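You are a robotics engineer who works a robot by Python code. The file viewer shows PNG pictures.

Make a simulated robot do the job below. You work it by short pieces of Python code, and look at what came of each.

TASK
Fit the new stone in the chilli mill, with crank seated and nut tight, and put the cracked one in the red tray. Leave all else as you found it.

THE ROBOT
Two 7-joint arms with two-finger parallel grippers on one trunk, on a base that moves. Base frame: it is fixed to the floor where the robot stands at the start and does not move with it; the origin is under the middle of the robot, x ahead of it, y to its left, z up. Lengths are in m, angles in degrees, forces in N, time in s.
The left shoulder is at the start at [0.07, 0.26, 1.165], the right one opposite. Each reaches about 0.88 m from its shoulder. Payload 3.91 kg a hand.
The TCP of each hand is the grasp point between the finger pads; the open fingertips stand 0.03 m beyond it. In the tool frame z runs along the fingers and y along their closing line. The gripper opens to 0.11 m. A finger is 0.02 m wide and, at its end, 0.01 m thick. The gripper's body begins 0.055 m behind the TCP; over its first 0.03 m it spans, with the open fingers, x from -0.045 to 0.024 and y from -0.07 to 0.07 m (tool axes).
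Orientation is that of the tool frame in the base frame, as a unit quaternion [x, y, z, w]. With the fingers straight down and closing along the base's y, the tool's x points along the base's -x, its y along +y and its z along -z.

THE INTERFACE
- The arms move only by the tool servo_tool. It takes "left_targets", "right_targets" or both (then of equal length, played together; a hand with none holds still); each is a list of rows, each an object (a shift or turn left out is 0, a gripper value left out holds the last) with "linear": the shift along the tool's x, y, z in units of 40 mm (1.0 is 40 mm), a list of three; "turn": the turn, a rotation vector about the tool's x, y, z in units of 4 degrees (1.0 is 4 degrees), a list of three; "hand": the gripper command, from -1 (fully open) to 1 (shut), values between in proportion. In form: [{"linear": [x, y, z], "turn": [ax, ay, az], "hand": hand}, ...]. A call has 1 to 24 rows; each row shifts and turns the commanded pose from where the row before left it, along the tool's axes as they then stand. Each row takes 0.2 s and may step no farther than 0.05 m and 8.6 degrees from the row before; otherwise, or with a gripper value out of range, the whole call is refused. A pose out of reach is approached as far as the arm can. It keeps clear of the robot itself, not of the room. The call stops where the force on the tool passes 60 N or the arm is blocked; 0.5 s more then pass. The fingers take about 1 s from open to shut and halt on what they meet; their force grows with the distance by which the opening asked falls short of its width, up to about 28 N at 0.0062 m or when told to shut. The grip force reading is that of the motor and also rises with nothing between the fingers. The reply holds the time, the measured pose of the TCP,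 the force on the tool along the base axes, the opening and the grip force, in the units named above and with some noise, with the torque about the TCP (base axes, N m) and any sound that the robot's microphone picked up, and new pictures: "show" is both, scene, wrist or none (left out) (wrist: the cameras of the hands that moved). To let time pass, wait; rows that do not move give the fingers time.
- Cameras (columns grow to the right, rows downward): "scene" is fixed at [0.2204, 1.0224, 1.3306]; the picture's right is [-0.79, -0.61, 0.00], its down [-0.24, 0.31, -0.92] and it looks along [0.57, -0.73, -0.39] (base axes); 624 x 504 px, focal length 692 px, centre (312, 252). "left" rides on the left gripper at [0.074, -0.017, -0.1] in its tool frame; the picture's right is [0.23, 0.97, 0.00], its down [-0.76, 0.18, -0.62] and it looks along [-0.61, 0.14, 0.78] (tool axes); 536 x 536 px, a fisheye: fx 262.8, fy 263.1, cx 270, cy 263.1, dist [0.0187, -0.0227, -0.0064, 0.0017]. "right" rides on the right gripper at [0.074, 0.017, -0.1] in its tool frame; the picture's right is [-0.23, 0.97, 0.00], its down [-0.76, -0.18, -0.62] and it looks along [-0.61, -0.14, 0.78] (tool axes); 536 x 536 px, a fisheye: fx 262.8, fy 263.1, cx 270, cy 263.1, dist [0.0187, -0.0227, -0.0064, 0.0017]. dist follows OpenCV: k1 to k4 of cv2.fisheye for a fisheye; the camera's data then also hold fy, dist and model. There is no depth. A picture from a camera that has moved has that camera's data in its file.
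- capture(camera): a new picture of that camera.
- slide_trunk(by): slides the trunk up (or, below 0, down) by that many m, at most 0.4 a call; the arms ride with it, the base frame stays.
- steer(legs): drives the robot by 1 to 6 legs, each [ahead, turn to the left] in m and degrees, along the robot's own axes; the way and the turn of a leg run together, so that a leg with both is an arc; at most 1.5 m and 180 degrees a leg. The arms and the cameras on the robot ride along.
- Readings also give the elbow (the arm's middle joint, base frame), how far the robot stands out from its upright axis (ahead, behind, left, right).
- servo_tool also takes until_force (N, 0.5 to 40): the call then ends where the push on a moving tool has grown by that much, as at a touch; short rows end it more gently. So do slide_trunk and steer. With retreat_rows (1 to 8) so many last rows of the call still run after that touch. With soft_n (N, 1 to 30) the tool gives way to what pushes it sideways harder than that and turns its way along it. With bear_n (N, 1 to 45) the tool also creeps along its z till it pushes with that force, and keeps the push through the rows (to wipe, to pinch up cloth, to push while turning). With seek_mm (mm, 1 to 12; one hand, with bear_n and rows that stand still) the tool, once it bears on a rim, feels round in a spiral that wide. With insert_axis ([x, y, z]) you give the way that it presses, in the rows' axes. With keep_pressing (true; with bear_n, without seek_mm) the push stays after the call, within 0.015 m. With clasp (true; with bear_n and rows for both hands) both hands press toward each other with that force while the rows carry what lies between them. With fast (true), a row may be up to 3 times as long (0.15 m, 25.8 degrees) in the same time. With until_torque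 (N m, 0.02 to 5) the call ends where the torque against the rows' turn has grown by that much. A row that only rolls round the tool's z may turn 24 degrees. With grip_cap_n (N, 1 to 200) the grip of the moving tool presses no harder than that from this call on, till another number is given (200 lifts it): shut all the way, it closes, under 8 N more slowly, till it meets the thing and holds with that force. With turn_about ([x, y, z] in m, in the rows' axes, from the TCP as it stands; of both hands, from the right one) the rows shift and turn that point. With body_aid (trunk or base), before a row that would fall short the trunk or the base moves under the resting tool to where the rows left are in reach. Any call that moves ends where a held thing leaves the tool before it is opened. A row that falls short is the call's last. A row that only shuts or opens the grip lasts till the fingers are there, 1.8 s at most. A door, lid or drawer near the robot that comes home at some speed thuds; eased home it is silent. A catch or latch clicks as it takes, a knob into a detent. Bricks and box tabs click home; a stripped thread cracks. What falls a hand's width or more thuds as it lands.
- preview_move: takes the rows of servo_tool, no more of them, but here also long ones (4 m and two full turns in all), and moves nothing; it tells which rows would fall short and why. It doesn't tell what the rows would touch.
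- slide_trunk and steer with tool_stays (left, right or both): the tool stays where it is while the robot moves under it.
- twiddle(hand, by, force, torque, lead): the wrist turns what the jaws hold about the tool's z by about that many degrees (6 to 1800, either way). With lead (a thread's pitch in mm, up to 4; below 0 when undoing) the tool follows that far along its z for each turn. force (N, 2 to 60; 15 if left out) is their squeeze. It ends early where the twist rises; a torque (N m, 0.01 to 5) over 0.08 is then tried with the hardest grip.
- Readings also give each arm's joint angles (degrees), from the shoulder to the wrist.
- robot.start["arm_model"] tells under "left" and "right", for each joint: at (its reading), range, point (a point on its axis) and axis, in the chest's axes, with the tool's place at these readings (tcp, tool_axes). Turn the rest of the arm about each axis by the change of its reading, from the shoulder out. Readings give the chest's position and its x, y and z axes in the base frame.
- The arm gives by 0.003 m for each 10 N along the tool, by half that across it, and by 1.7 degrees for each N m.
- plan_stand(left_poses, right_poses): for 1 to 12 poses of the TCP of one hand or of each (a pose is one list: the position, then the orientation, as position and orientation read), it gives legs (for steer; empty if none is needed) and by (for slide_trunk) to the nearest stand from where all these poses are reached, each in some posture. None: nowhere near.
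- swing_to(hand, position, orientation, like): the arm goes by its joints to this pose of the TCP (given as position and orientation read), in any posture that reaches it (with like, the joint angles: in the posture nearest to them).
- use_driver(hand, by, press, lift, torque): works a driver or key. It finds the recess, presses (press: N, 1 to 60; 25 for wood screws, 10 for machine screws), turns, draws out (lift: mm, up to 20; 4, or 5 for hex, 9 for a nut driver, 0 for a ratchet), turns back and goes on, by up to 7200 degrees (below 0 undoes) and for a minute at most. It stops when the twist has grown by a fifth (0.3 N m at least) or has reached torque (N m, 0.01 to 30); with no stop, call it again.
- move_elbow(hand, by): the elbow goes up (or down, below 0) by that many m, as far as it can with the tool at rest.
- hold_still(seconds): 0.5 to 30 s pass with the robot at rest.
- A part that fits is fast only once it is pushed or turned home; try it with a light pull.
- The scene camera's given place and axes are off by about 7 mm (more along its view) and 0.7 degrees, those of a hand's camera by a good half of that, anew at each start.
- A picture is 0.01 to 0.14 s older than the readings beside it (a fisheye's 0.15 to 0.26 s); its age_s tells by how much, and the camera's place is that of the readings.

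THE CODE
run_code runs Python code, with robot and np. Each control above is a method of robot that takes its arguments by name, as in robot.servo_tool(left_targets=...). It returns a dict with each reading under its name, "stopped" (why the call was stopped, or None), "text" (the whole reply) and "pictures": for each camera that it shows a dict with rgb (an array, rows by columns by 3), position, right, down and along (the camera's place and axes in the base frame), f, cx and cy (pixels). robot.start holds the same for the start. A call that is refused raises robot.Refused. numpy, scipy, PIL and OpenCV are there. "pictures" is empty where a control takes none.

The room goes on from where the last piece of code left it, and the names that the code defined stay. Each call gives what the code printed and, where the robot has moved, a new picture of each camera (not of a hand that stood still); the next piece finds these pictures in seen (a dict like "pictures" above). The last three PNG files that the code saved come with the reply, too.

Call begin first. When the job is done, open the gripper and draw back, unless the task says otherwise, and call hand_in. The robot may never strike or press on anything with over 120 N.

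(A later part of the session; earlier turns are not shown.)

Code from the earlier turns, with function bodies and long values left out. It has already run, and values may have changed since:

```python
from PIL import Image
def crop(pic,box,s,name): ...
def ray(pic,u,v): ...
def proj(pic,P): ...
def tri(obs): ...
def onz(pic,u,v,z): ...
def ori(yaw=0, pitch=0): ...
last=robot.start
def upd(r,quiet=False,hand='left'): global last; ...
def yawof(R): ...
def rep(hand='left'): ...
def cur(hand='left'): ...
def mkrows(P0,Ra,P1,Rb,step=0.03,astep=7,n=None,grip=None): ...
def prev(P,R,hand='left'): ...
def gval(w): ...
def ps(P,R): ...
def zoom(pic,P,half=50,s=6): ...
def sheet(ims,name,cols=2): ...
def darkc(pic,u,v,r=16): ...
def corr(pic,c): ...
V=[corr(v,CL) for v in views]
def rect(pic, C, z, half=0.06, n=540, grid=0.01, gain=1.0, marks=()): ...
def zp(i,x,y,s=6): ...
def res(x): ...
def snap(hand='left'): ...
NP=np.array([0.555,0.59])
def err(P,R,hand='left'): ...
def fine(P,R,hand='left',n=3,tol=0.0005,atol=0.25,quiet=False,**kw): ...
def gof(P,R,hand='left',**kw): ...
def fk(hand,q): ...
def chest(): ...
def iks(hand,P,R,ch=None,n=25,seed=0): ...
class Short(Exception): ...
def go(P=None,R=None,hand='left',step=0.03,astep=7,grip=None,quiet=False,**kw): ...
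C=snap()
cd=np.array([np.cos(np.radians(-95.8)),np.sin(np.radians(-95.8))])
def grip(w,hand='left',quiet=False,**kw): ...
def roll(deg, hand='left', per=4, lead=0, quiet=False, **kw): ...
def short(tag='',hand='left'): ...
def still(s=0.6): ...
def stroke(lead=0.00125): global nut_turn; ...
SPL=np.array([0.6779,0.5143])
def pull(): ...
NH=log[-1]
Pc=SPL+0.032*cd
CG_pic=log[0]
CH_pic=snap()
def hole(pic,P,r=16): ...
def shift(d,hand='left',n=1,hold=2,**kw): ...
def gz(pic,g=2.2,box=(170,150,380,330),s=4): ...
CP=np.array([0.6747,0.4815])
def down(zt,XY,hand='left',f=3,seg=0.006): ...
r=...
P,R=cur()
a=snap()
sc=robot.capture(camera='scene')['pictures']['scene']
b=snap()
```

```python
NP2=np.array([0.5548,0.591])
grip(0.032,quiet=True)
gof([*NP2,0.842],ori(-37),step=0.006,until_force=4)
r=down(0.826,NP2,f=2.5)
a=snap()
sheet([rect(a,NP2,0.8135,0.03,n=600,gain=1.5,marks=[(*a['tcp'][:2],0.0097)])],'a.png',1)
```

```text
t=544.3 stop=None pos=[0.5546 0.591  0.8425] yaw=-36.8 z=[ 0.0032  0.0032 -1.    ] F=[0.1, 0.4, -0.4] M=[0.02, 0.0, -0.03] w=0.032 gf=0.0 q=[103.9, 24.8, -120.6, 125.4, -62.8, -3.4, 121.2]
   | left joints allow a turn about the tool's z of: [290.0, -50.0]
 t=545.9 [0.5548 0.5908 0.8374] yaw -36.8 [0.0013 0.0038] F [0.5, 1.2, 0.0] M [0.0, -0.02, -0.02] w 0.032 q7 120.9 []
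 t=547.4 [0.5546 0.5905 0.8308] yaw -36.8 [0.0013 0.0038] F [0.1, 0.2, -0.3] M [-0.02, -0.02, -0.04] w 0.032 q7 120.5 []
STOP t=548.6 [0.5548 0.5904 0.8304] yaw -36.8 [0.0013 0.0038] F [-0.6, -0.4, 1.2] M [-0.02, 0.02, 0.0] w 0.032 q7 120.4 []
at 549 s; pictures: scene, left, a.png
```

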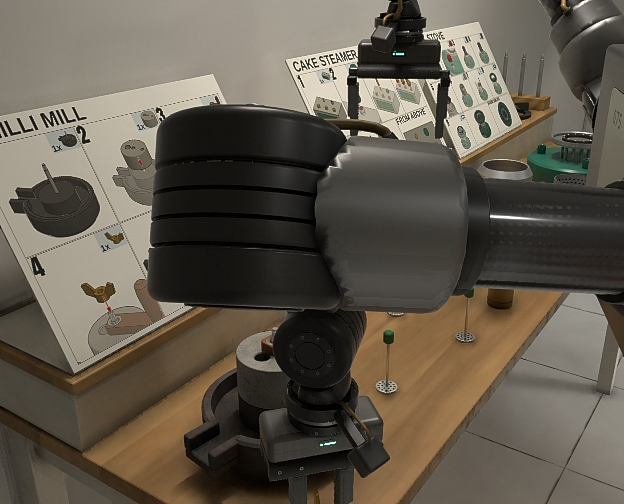

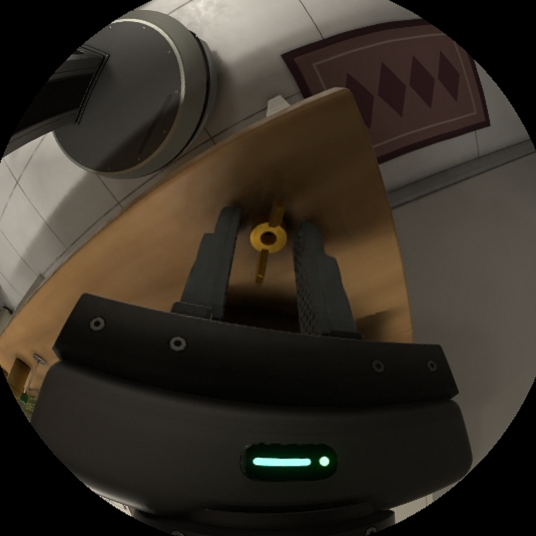

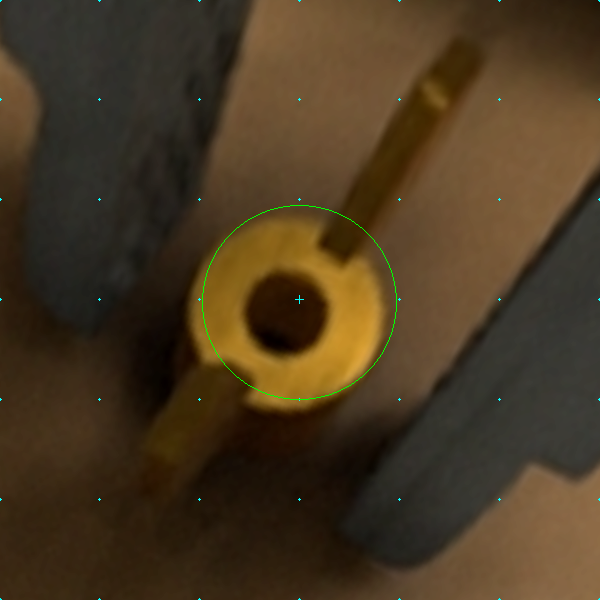

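```python
shift([-0.001,0.0009,0.0007],hold=2);short()
grip(None);a=snap()
r=shift([0,0,0.02],n=10);short();b=snap()
def nutc(pic,guess=(268,239)):
    return darkc(pic,*guess,r=12)
print(nutc(a),nutc(b),nutc(NH,(268,241)))
sheet([gz(v,1.6,(223,190,313,290),6) for v in (a,b,NH)],'a.png',3)
```

```text
t=549.7 [0.5532 0.5931 0.8307] yaw -36.8 [0.0013 0.0038] F [-0.1, -0.3, 0.3] M [0.0, -0.04, 0.0] w 0.032 q7 120.5 []
t=551.0 stop=None pos=[0.5535 0.5932 0.8305] yaw=-36.8 z=[ 0.0013  0.0038 -1.    ] F=[-0.3, 0.0, -0.2] M=[-0.02, 0.0, 0.0] w=0.0178 gf=28.4 q=[102.2, 24.8, -121.0, 124.6, -62.6, -5.0, 120.5]
   | left joints allow a turn about the tool's z of: [290.0, -50.0]
 t=554.0 [0.5536 0.5929 0.8515] yaw -36.8 [0.0013 0.0038] F [1.0, -0.1, -0.9] M [-0.01, 0.0, -0.02] w 0.0178 q7 121.5 []
((np.float64(265.1205766710354), np.float64(235.8696483180428)), np.float64(9.543396470038175)) ((np.float64(264.86676701892355), np.float64(235.99112189727205)), np.float64(8.99723195933701)) ((np.float64(268.14612812560574), np.float64(236.59505233572398)), np.float64(10.130895514533057))
at 555 s; pictures: scene, left, a.png
```

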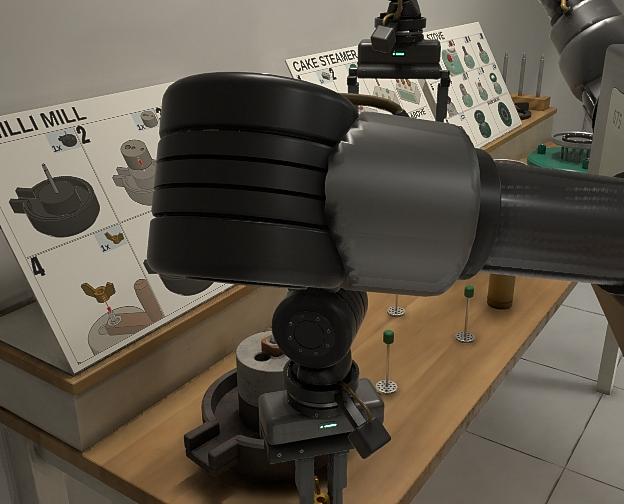

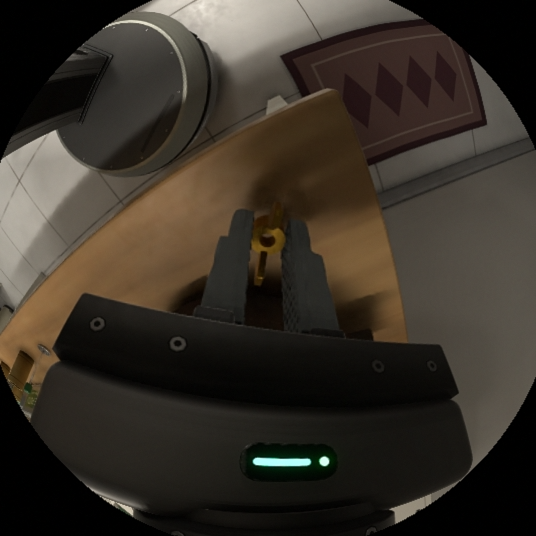

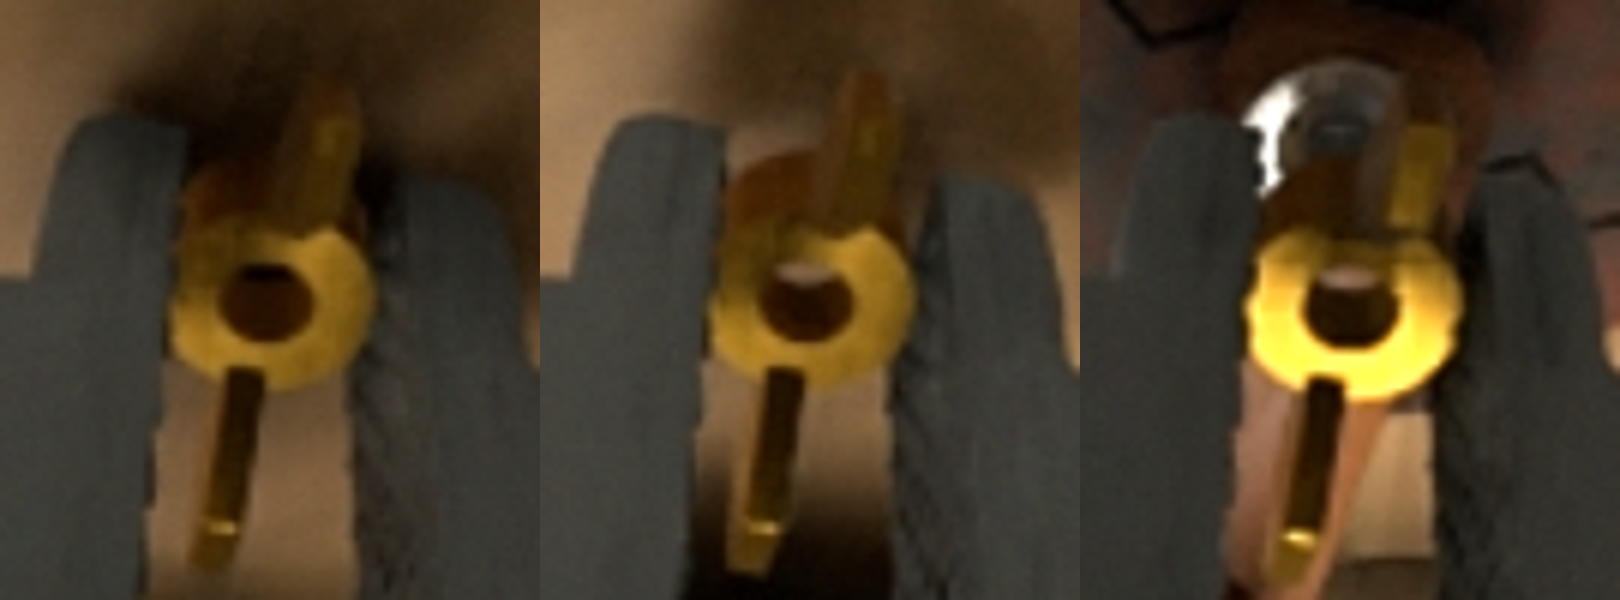

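```python
go([*NP2,1.0],ori(-37),step=0.012,quiet=True);short()
assert last['left_grip_width']>0.015
NI=np.array([0.678,0.5145])
go([*NI,1.0],ori(-92.5),step=0.012,astep=5,quiet=True);short()
assert last['left_grip_width']>0.015
gof([*NI,0.985],ori(-92.5),step=0.003,until_force=3);a=snap()
r=down(0.966,NI,f=2.5,seg=0.003)
b=snap();sc=robot.capture(camera='scene')['pictures']['scene']
sheet([gz(v,1.6,(223,190,313,290),6) for v in (a,b)],'a.png',2)
sheet([zoom(sc,[*SPL,0.95],40,9)[0]],'b.png',1)
```

```text
t=557.5 [0.5546 0.5913 0.9991] yaw -36.7 [-0.0063 -0.    ] F [0.6, -0.5, -0.5] M [0.0, -0.02, 0.03] w 0.0178 q7 123.5 []
 t=560.6 [0.6782 0.5147 1.0001] yaw -92.5 [ 0.0126 -0.0045] F [-0.2, 0.5, -0.4] M [-0.01, 0.01, 0.01] w 0.0178 q7 64.3 []
t=564.1 stop=None pos=[0.6779 0.5142 0.9836] yaw=-92.4 z=[-0.0043 -0.0013 -1.    ] F=[0.4, -0.7, -1.0] M=[-0.01, 0.01, -0.01] w=0.0178 gf=27.9 q=[119.6, 6.9, -114.4, 102.5, -63.7, 24.7, 64.2]
   | left joints allow a turn about the tool's z of: [250.0, -110.0]
 t=565.4 [0.6781 0.5147 0.9801] yaw -92.4 [-0.0043 -0.0013] F [-0.4, -0.3, -0.9] M [0.04, -0.01, -0.01] w 0.0178 q7 64.2 []
STOP t=566.6 [0.6775 0.5147 0.977 ] yaw -92.6 [-0.0085 -0.0026] F [-0.5, 0.1, -0.9] M [0.01, 0.07, 0.0] w 0.0178 q7 64.1 []
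at 567 s; pictures: scene, left, a.png, b.png
```

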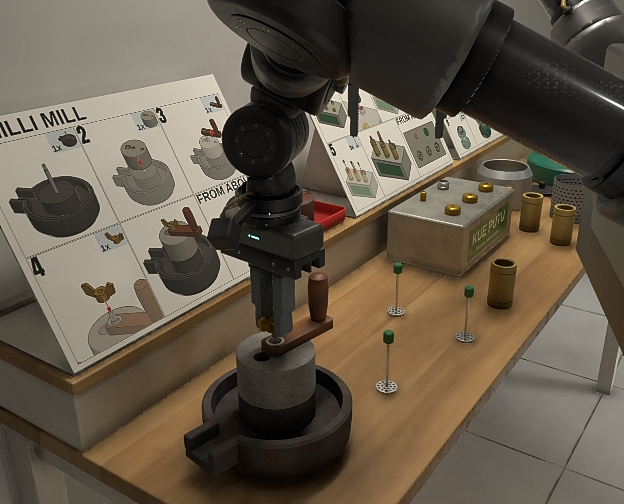

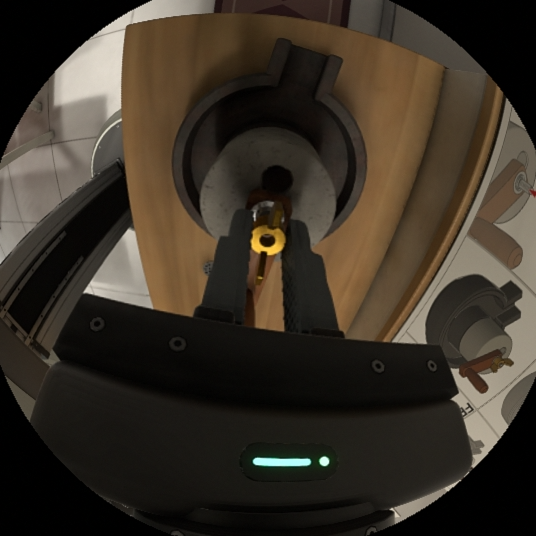

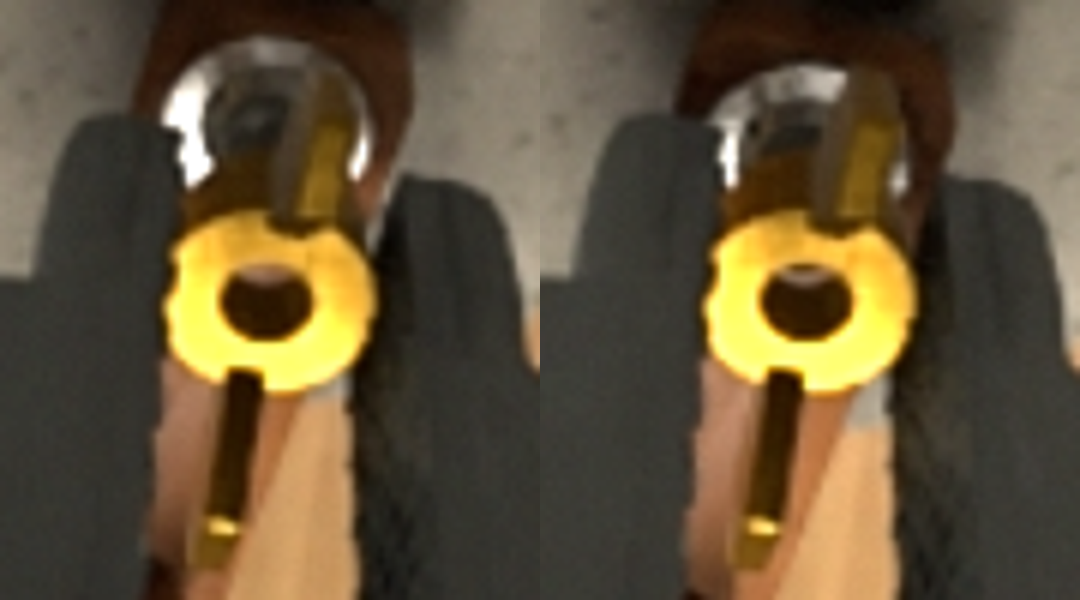

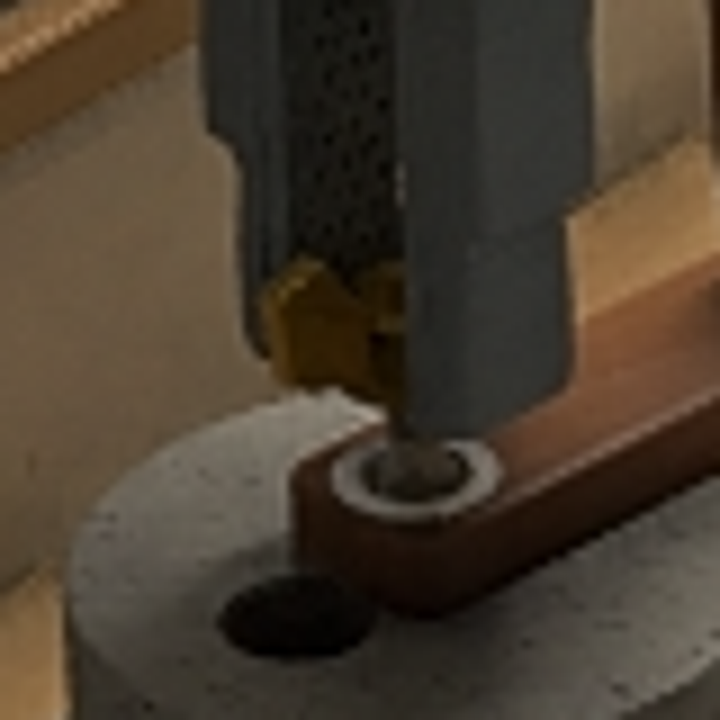

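```python
shift([0.001,-0.0002,0.0],hold=3);short()
r=shift([0,0,-0.006],n=8,hold=0,until_force=2.5);short('STOP' if r['stopped'] else '')
b=snap();short()
sheet([gz(v,1.6,(223,190,313,290),6) for v in (b,)],'a.png',1)
```

```text
t=568.0 [0.6792 0.5144 0.9802] yaw -92.6 [-0.0043 -0.0013] F [-0.9, 0.2, 0.0] M [0.07, 0.07, 0.03] w 0.0178 q7 64.1 []
STOP t=569.0 [0.6791 0.5144 0.9802] yaw -92.6 [-0.0043 -0.0013] F [-1.4, 0.3, -0.4] M [0.0, 0.04, -0.01] w 0.0178 q7 64.1 []
 t=569.5 [0.6791 0.5144 0.9802] yaw -92.6 [-0.0043 -0.0013] F [-2.2, 0.3, 0.1] M [0.0, 0.01, 0.02] w 0.0178 q7 64.1 []
at 570 s; pictures: scene, a.png
```

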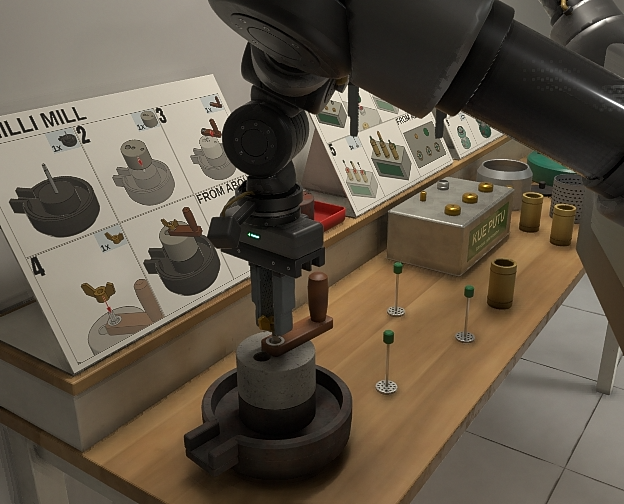

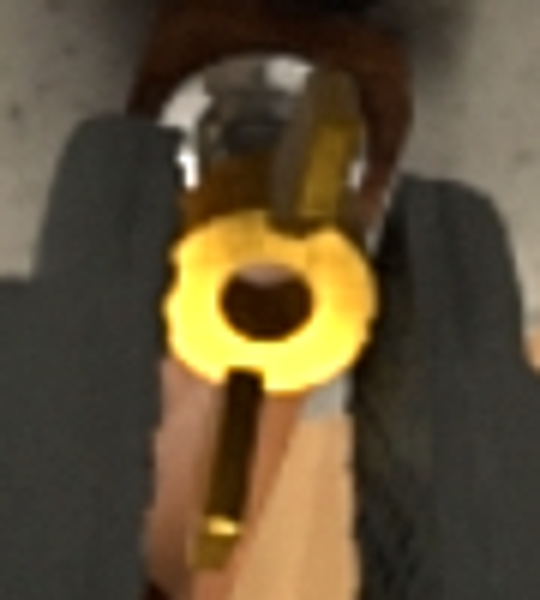

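```python
still(1.0);short('now')
shift([-0.001,0,0],hold=1);still(0.8);short('x-')
log=[]
for i in range(12):
    shift([0,0,-0.001],hold=1);still(0.6);short('%d'%i)
    if last['left_ft_force'][2]>2.0 or np.linalg.norm(last['left_ft_force'][:2])>4:break
b=snap()
sheet([gz(v,1.6,(223,190,313,290),6) for v in (b,)],'a.png',1)
```

```text
now t=570.5 [0.6791 0.5144 0.9802] yaw -92.4 [-0.0043 -0.0013] F [-0.8, 0.3, 0.8] M [-0.04, 0.01, 0.02] w 0.0178 q7 64.1 []
x- t=571.9 [0.6791 0.5161 0.9801] yaw -92.6 [-0.0043 -0.0013] F [0.7, -0.1, -0.2] M [0.01, -0.01, -0.04] w 0.0178 q7 64.1 []
0 t=573.0 [0.6777 0.5152 0.9772] yaw -92.6 [-0.0043 -0.0013] F [0.3, 0.7, -0.3] M [0.02, -0.01, -0.01] w 0.0178 q7 64.1 []
1 t=574.2 [0.6777 0.5152 0.9771] yaw -92.6 [-0.0043 -0.0013] F [-0.3, 0.8, 0.0] M [0.0, 0.01, 0.0] w 0.0178 q7 64.1 []
2 t=575.3 [0.6795 0.515  0.9774] yaw -92.6 [-0.0043 -0.0013] F [-0.7, -0.1, -1.4] M [0.02, 0.03, -0.01] w 0.0178 q7 64.1 []
3 t=576.5 [0.678  0.5143 0.976 ] yaw -92.6 [-0.0043 -0.0013] F [-0.1, 0.4, 0.3] M [-0.01, 0.04, 0.0] w 0.0178 q7 64.1 []
4 t=577.7 [0.6791 0.5152 0.9741] yaw -92.6 [-0.0043 -0.0013] F [-0.6, 1.0, -0.1] M [0.01, 0.02, -0.03] w 0.0178 q7 64.3 []
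5 t=578.9 [0.6782 0.5142 0.9733] yaw -92.4 [-0.0043 -0.0013] F [-2.2, 1.0, -1.3] M [0.02, 0.01, 0.02] w 0.0178 q7 64.2 []
6 t=580.2 [0.6779 0.5147 0.9716] yaw -92.4 [-0.0057 -0.0027] F [-1.5, 1.0, -2.0] M [0.03, -0.01, -0.02] w 0.0178 q7 64.3 []
7 t=581.3 [0.6779 0.5147 0.9716] yaw -92.4 [-0.0043 -0.0013] F [-2.9, 1.3, 0.8] M [-0.01, 0.0, 0.0] w 0.0178 q7 64.3 []
8 t=582.4 [0.6779 0.5147 0.9716] yaw -92.4 [-0.0057  0.0001] F [-2.1, 1.6, 3.1] M [0.05, 0.03, 0.0] w 0.0178 q7 64.3 []
at 583 s; pictures: scene, left, a.png
```

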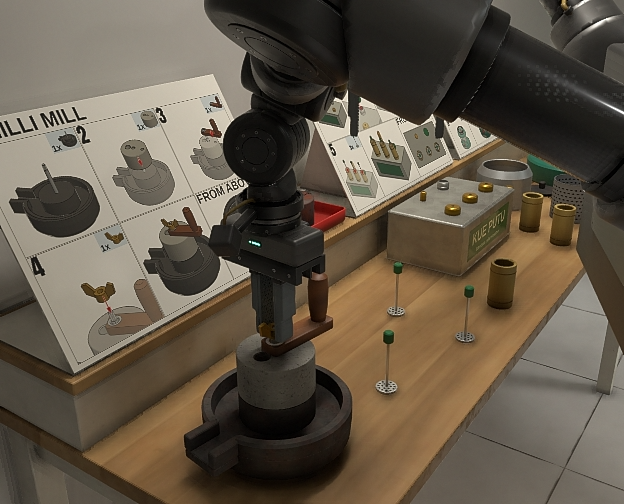

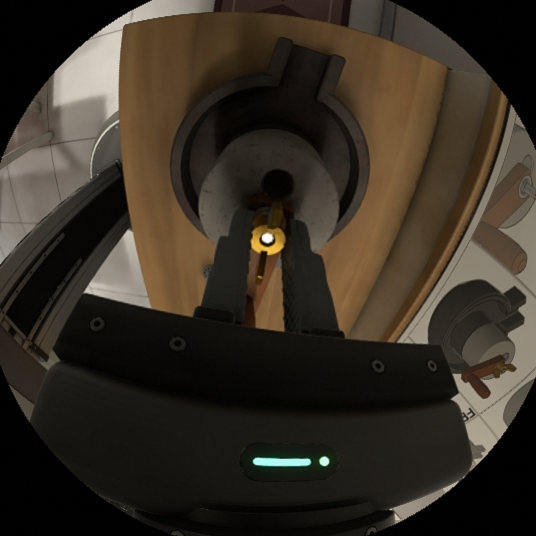

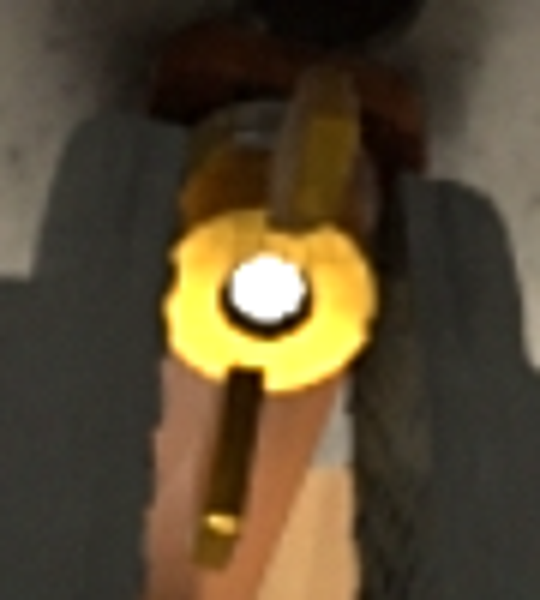

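```python
shift([-0.0003,0.0002,0],hold=1)
log=[];hand_turn=0
for i in range(5):
    r=roll(-43,per=4,lead=0.00125,until_torque=0.2,quiet=True);hand_turn+=43;still();short(str(hand_turn))
    if r['stopped'] or abs(last['left_moment'][2])>0.15:break
b=snap()
sheet([gz(v,1.6,(223,190,313,290),6) for v in (b,)],'a.png',1)
```

```text
43 t=586.6 [0.6782 0.5145 0.9714] yaw -135.4 [-0.0037 -0.0015] F [0.0, -0.8, 2.7] M [0.01, 0.01, 0.03] w 0.0178 q7 23.0 []
86 t=589.7 [0.679  0.5138 0.9717] yaw -178.3 [-0.002  0.002] F [0.5, 0.6, 4.0] M [0.01, 0.0, 0.05] w 0.0178 q7 -18.1 []
129 t=592.8 [0.6788 0.5133 0.9715] yaw 138.8 [-0.0019  0.0007] F [-0.2, 0.0, 3.2] M [0.06, -0.01, 0.05] w 0.0178 q7 -59.1 []
172 t=596.0 [0.6778 0.5131 0.9713] yaw 95.6 [-0.004  -0.0044] F [-0.5, -3.3, 2.5] M [0.01, 0.05, 0.01] w 0.0178 q7 -102.7 []
215 t=599.2 [0.6775 0.5132 0.9711] yaw 52.7 [-0.0063 -0.0009] F [-3.0, -1.9, 2.1] M [0.03, 0.02, 0.02] w 0.0178 q7 -145.0 []
at 600 s; pictures: scene, left, a.png
```

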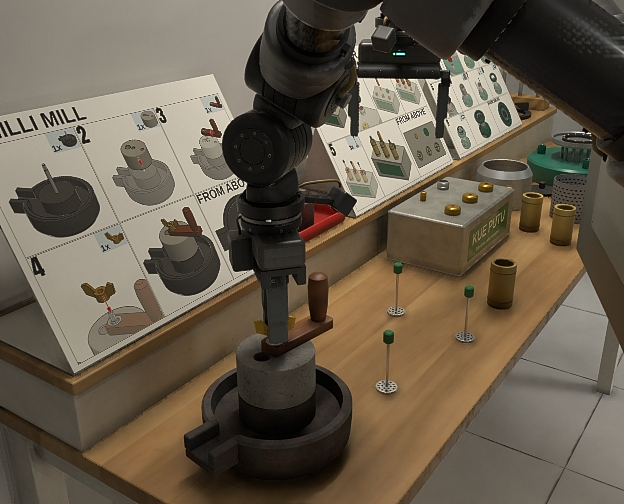

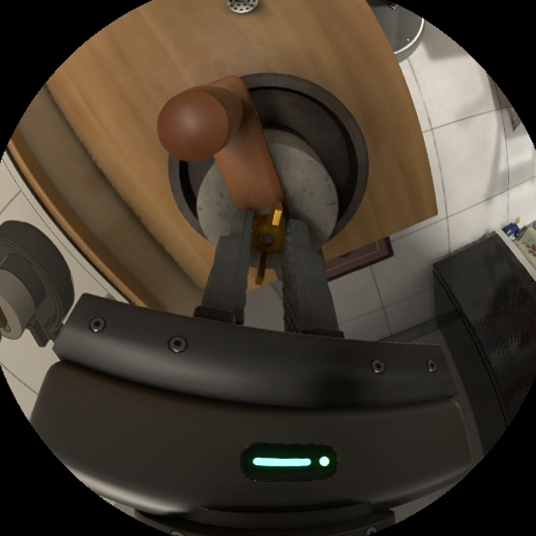

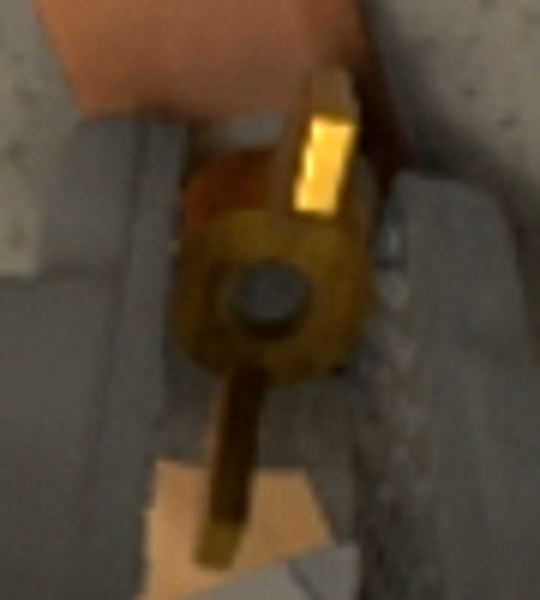

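```python
SPC=np.array([0.678,0.5141]);ystart=52.7+180
log=[]
def stroke_in(tq=0.2):
    global hand_turn
    grip(0.057,quiet=True)
    roll(180,per=15,quiet=True)
    z=max(0.9688,0.9716-0.00125*hand_turn/360)
    fine([*SPC,z],ori(ystart),quiet=True,n=2)
    grip(None,quiet=True);short('  gripped')
    y0=yawof(cur()[1])
    r=roll(-180,per=6,lead=0.00125,until_torque=tq,quiet=True);still()
    hand_turn+=(y0-yawof(cur()[1])+10)%360-10;short('end %d'%hand_turn)
    log.append(snap());return r
for i in range(4):
    if stroke_in()['stopped']:break
sheet([gz(v,1.8,(223,190,313,290),5) for v in log[-4:]],'a.png',4)
sheet([zoom(robot.capture(camera='scene')['pictures']['scene'],[*SPL,0.95],40,9)[0]],'b.png',1)
```

```text
gripped t=606.1 [0.678  0.5155 0.9706] yaw -127.3 [-0.0116  0.0009] F [-0.3, 1.3, -0.4] M [0.03, 0.02, 0.02] w 0.0177 q7 27.8 []
end 394 t=613.5 [0.678  0.5156 0.97  ] yaw 53.0 [-0.0063  0.0036] F [-1.0, -0.2, 0.6] M [0.02, 0.02, 0.01] w 0.0177 q7 -144.6 []
  gripped t=620.8 [0.6782 0.515  0.9711] yaw -127.4 [-0.0071  0.0009] F [2.6, 0.5, 1.2] M [0.04, -0.03, 0.03] w 0.0179 q7 27.7 []
end 574 t=628.1 [0.6768 0.5144 0.9691] yaw 52.5 [-0.0054 -0.0027] F [-0.8, -3.5, 0.5] M [-0.01, 0.08, 0.04] w 0.0179 q7 -145.3 []
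  gripped t=635.5 [0.6783 0.5147 0.969 ] yaw -126.9 [-0.0045  0.    ] F [-0.9, 0.7, 0.4] M [0.0, 0.04, 0.03] w 0.0178 q7 28.3 []
end 755 t=642.9 [0.6785 0.5147 0.9684] yaw 52.7 [-0.0063 -0.0053] F [-2.6, -3.9, 0.4] M [-0.12, 0.04, -0.05] w 0.0178 q7 -145.4 []
  gripped t=650.5 [0.6782 0.5154 0.9688] yaw -127.7 [0.0018 0.0009] F [0.0, 0.9, 0.8] M [-0.01, 0.0, 0.02] w 0.0178 q7 27.8 []
end 935 t=657.9 [0.6779 0.5153 0.9681] yaw 52.2 [-0.0009 -0.0027] F [-3.3, -0.9, 0.1] M [-0.03, 0.02, 0.06] w 0.0178 q7 -146.0 []
at 658 s; pictures: scene, left, a.png, b.png
```

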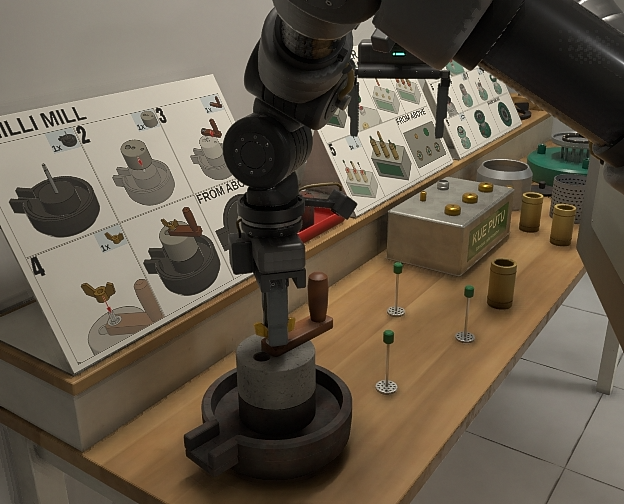

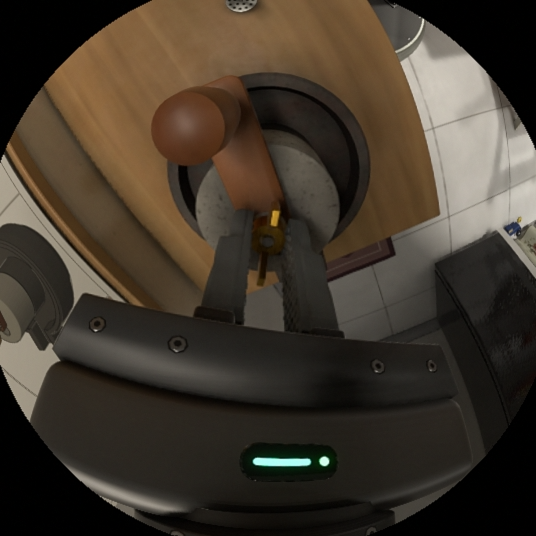

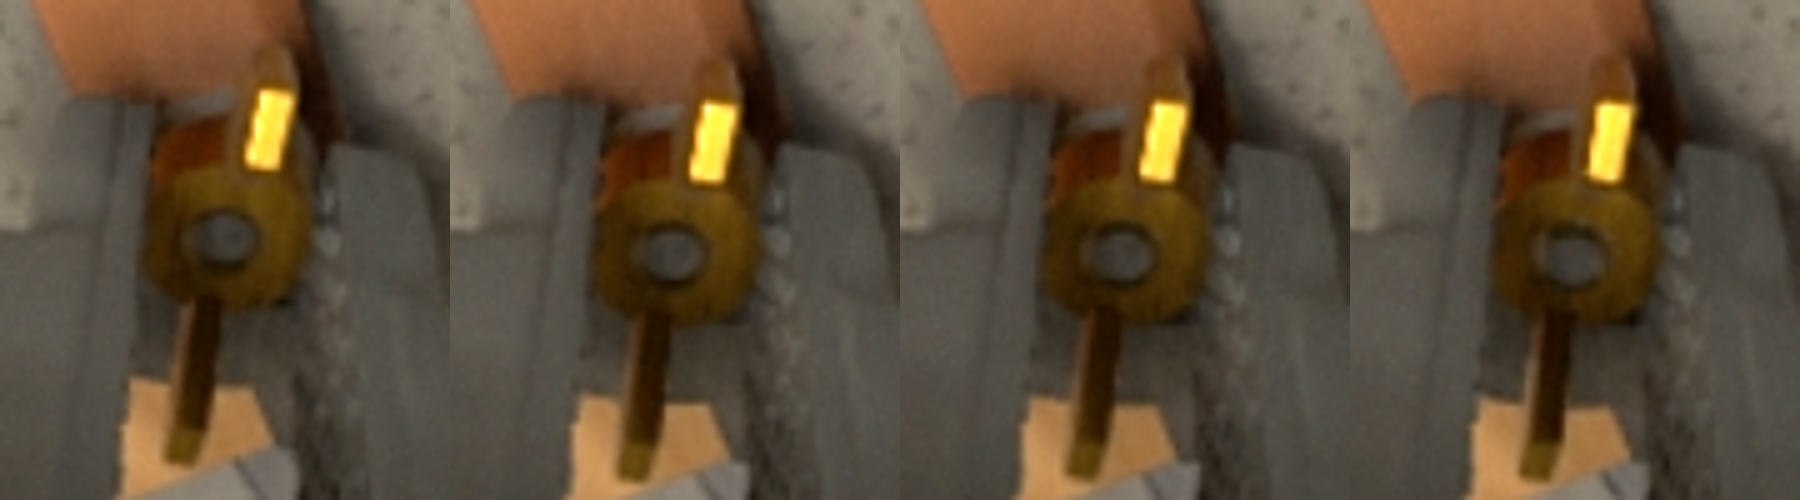

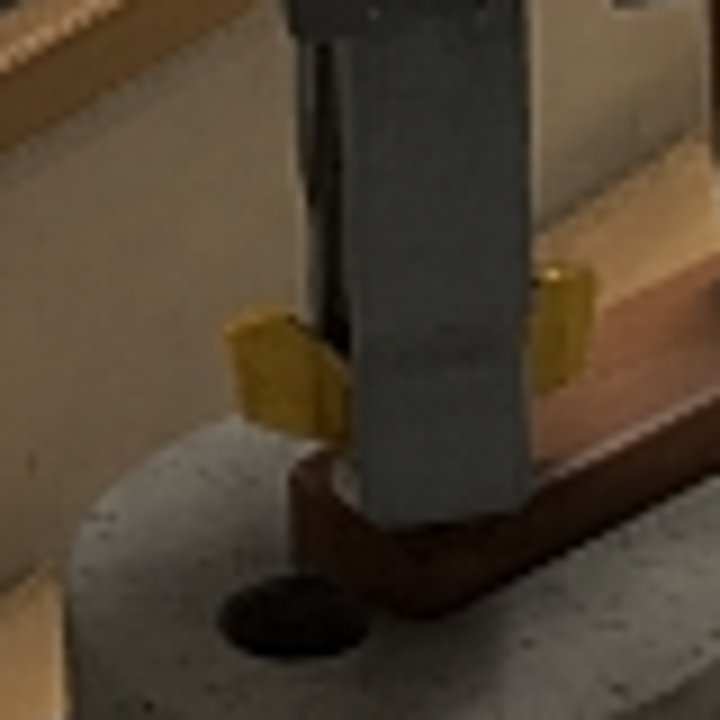

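```python
log=[]
for i in range(5):
    if stroke_in(0.17)['stopped']:break
sheet([gz(v,1.8,(223,190,313,290),5) for v in log[-4:]],'a.png',4)
```

```text
gripped t=664.6 [0.6772 0.5151 0.9695] yaw -127.0 [-0.0036 -0.0063] F [-0.1, 0.0, -0.4] M [0.01, 0.03, 0.02] w 0.018 q7 27.7 []
end 1115 t=671.9 [0.6769 0.5142 0.9678] yaw 52.7 [-0.0045  0.    ] F [0.9, 0.9, -0.2] M [0.01, -0.03, 0.03] w 0.018 q7 -145.5 []
  gripped t=679.2 [0.6781 0.5149 0.9674] yaw -127.3 [-0.0062  0.0036] F [-2.0, -0.1, 0.4] M [0.04, 0.06, -0.01] w 0.0181 q7 27.6 []
end 1295 t=686.6 [0.6774 0.5139 0.9676] yaw 52.4 [-0.0036  0.0027] F [-2.7, -1.9, -0.6] M [-0.07, -0.01, 0.01] w 0.018 q7 -146.0 []
  gripped t=693.8 [0.676  0.5123 0.9681] yaw -127.7 [0.0054 0.0071] F [1.8, -0.5, 0.3] M [0.0, -0.02, 0.02] w 0.0178 q7 28.2 []
t=700.4 stop=stopped in row 4 (left hand): the torque grew by the amount asked; the commanded pose is now the measured one pos=[0.6769 0.5132 0.9691] yaw=69.8 z=[ 0.0061  0.0018 -1.    ] F=[-0.3, 1.2, 0.6] M=[0.02, 0.02, -0.04] w=0.0167 gf=28.0 q=[124.5, 3.6, -125.3, 104.9, -50.1, 25.2, -129.1]
   | left joints allow a turn about the tool's z of: [50.0, -310.0]
   | stopped in row 4 (left hand): the torque grew by the amount asked; the commanded pose is now the measured one
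end 1458 t=701.0 [0.6769 0.5132 0.9691] yaw 69.8 [0.0061 0.0018] F [-0.3, 0.3, -0.6] M [0.01, 0.03, -0.09] w 0.0167 q7 -129.0 []
at 701 s; pictures: scene, left, a.png
```

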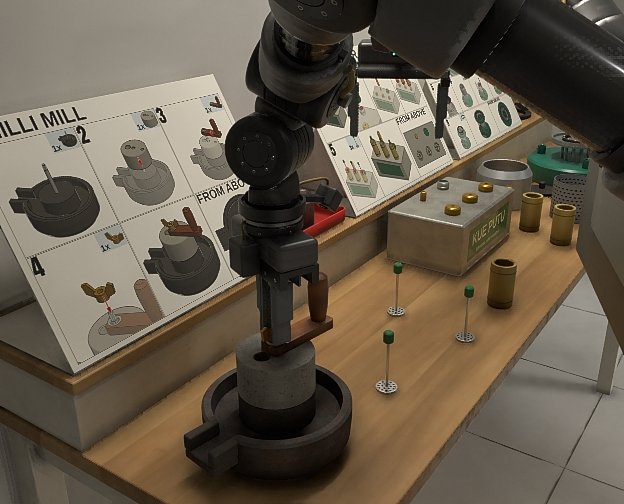

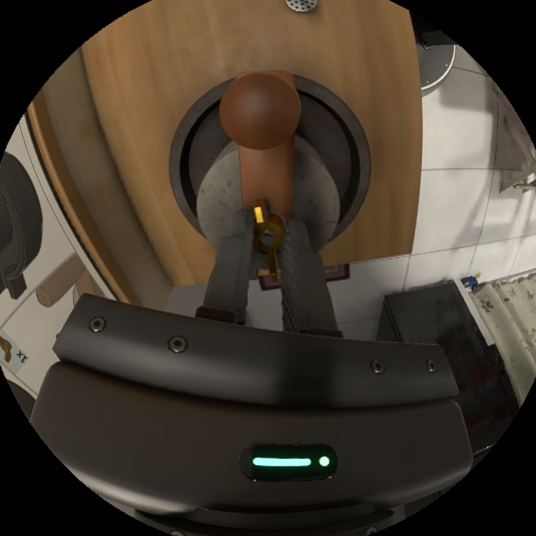

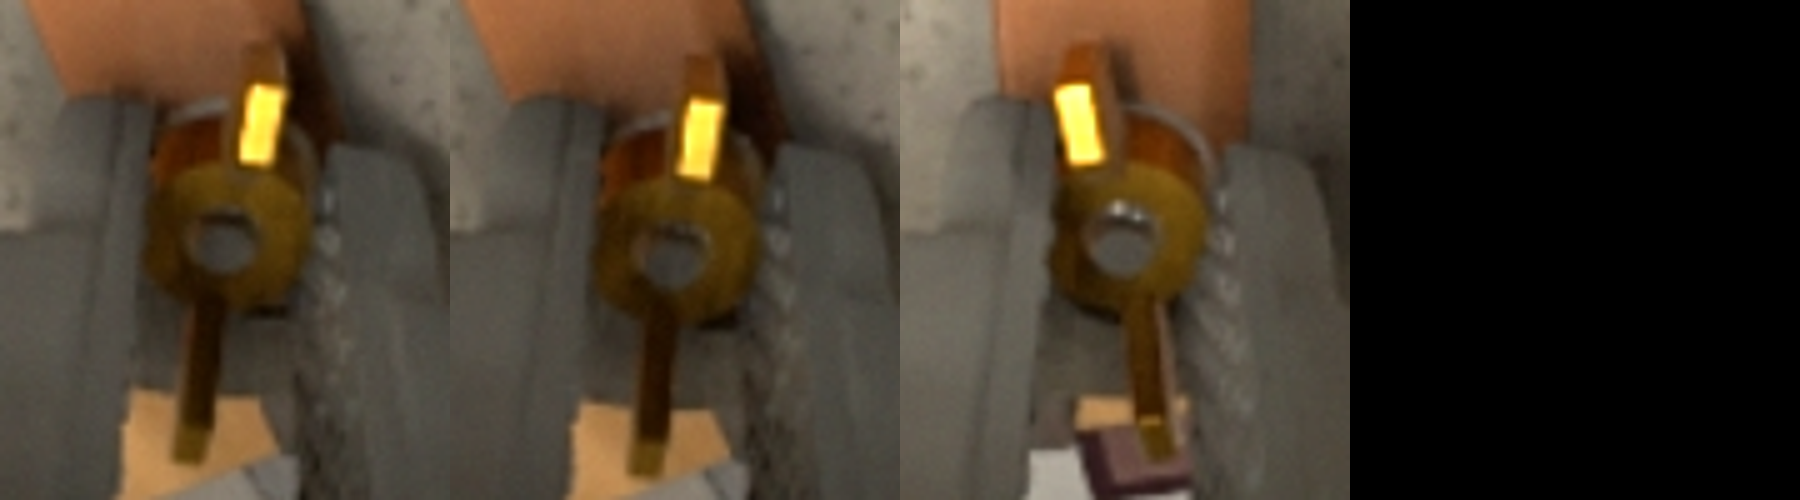

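```python
for i in range(14):
    roll(-2,per=1,quiet=True);still(0.8);short(str(i))
    if last['left_moment'][2]>0.35:break
b=snap()
sheet([rect(b,SPC,0.958,0.04,gain=1.5,n=700)],'a.png',1)
```

```text
0 t=702.9 [0.677  0.5132 0.9691] yaw 68.4 [0.0044 0.0006] F [-0.2, 0.1, 0.6] M [-0.02, 0.05, 0.25] w 0.0168 q7 -130.5 []
1 t=704.7 [0.677  0.5132 0.9691] yaw 66.3 [0.0017 0.0011] F [-2.5, -0.5, 0.4] M [-0.02, 0.05, 0.22] w 0.0168 q7 -132.5 []
2 t=706.3 [0.6769 0.5132 0.9692] yaw 64.2 [ 0.0072 -0.0002] F [-1.1, -1.1, 0.3] M [-0.02, 0.02, 0.29] w 0.0168 q7 -134.4 []
3 t=707.7 [0.6769 0.5133 0.9692] yaw 62.4 [ 0.0048 -0.0041] F [-1.4, -1.0, 0.3] M [0.0, 0.01, 0.24] w 0.0168 q7 -136.2 []
4 t=709.1 [0.6769 0.5134 0.9693] yaw 59.9 [0.0079 0.0023] F [-1.2, -0.4, 0.8] M [0.02, 0.07, 0.25] w 0.0172 q7 -138.4 []
5 t=710.5 [0.6769 0.5133 0.9693] yaw 58.3 [0.0097 0.0031] F [1.9, 0.7, -0.4] M [0.03, -0.01, 0.24] w 0.0172 q7 -140.0 []
6 t=711.8 [0.677  0.5136 0.9693] yaw 56.0 [0.008 0.002] F [1.5, 0.9, 0.2] M [0.14, 0.06, 0.28] w 0.0174 q7 -142.2 []
7 t=713.2 [0.677  0.5135 0.9693] yaw 54.4 [0.0063 0.001 ] F [2.6, 2.2, 0.2] M [0.03, -0.02, 0.31] w 0.0174 q7 -143.9 []
8 t=714.5 [0.677  0.5135 0.9693] yaw 52.1 [0.0063 0.0008] F [1.5, 1.8, -0.2] M [0.06, -0.04, 0.3] w 0.0174 q7 -146.0 []
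9 t=715.9 [0.677  0.5135 0.9693] yaw 50.4 [ 0.0071 -0.0011] F [1.2, 0.9, -0.2] M [0.02, -0.01, 0.34] w 0.0176 q7 -147.6 []
10 t=717.3 [0.677  0.5135 0.9694] yaw 48.9 [0.0063 0.0007] F [1.1, 1.8, -0.2] M [0.03, -0.01, 0.52] w 0.0177 q7 -149.2 []
at 718 s; pictures: scene, left, a.png
```

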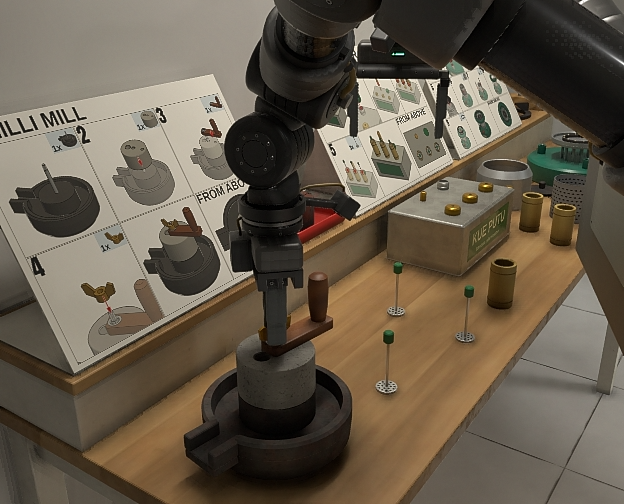

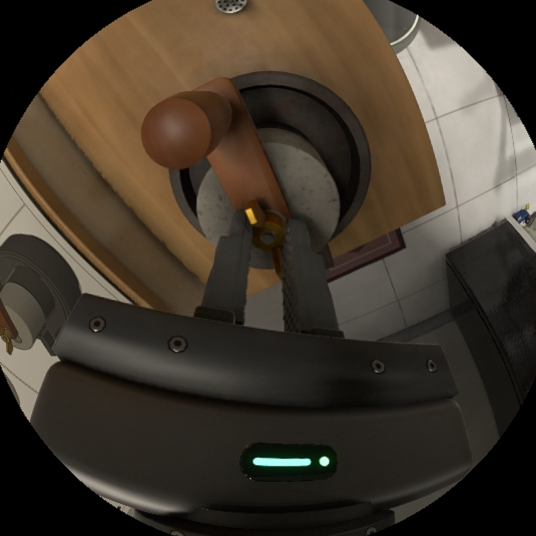

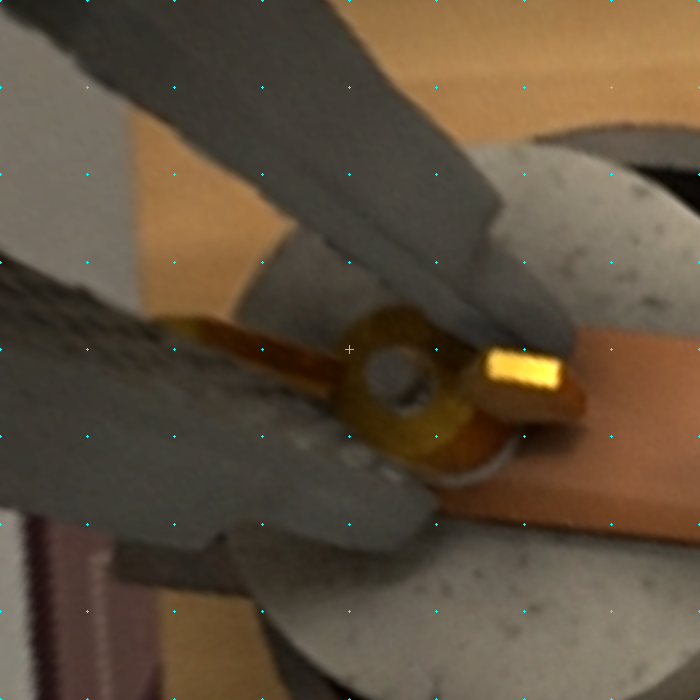

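```python
grip(0.05,quiet=True);short()
P,R=cur()
go([P[0],P[1],1.0],R,step=0.005,until_force=5,quiet=True);short()
go([*SPC,1.0],ori(84.5),quiet=True);a=snap()
go([*SPC,1.05],ori(174.5),quiet=True)
go([*SPC,1.05],ori(-95.5),quiet=True);b=snap()
go([0.60,0.62,1.12],ori(-95.5),quiet=True)
go([0.56,0.78,1.16],ori(-95.5),grip=-1)
sheet([rect(a,SPC,0.958,0.04,gain=1.4),rect(C,SPC,0.958,0.04,gain=1.4),rect(b,SPC,0.925,0.1,gain=1.2,grid=0),rect(V[2],SPC,0.925,0.1,gain=1.2,grid=0)],'a.png',2)
sc=robot.capture(camera='scene')['pictures']['scene']
crop(sc,(170,250,430,490),4,'b.png')
```

```text
t=719.4 [0.6758 0.5135 0.9708] yaw 47.8 [0.0063 0.0006] F [-1.0, -0.7, -0.3] M [-0.04, -0.01, 0.02] w 0.0498 q7 -150.1 []
 t=721.0 [0.6773 0.5138 0.9993] yaw 47.8 [0.0063 0.0006] F [0.1, -0.1, -0.1] M [0.0, -0.01, 0.0] w 0.0498 q7 -150.8 []
t=732.8 stop=None pos=[0.5596 0.7801 1.1597] yaw=-95.4 z=[-0.0016 -0.0042 -1.    ] F=[0.6, 0.4, 0.1] M=[-0.01, 0.0, 0.04] w=0.1097 gf=0.0 q=[147.5, 30.4, -139.6, 92.9, -75.8, 46.3, 12.9]
   | left joints allow a turn about the tool's z of: [180.0, -160.0]
at 733 s; pictures: scene, left, a.png, b.png
```

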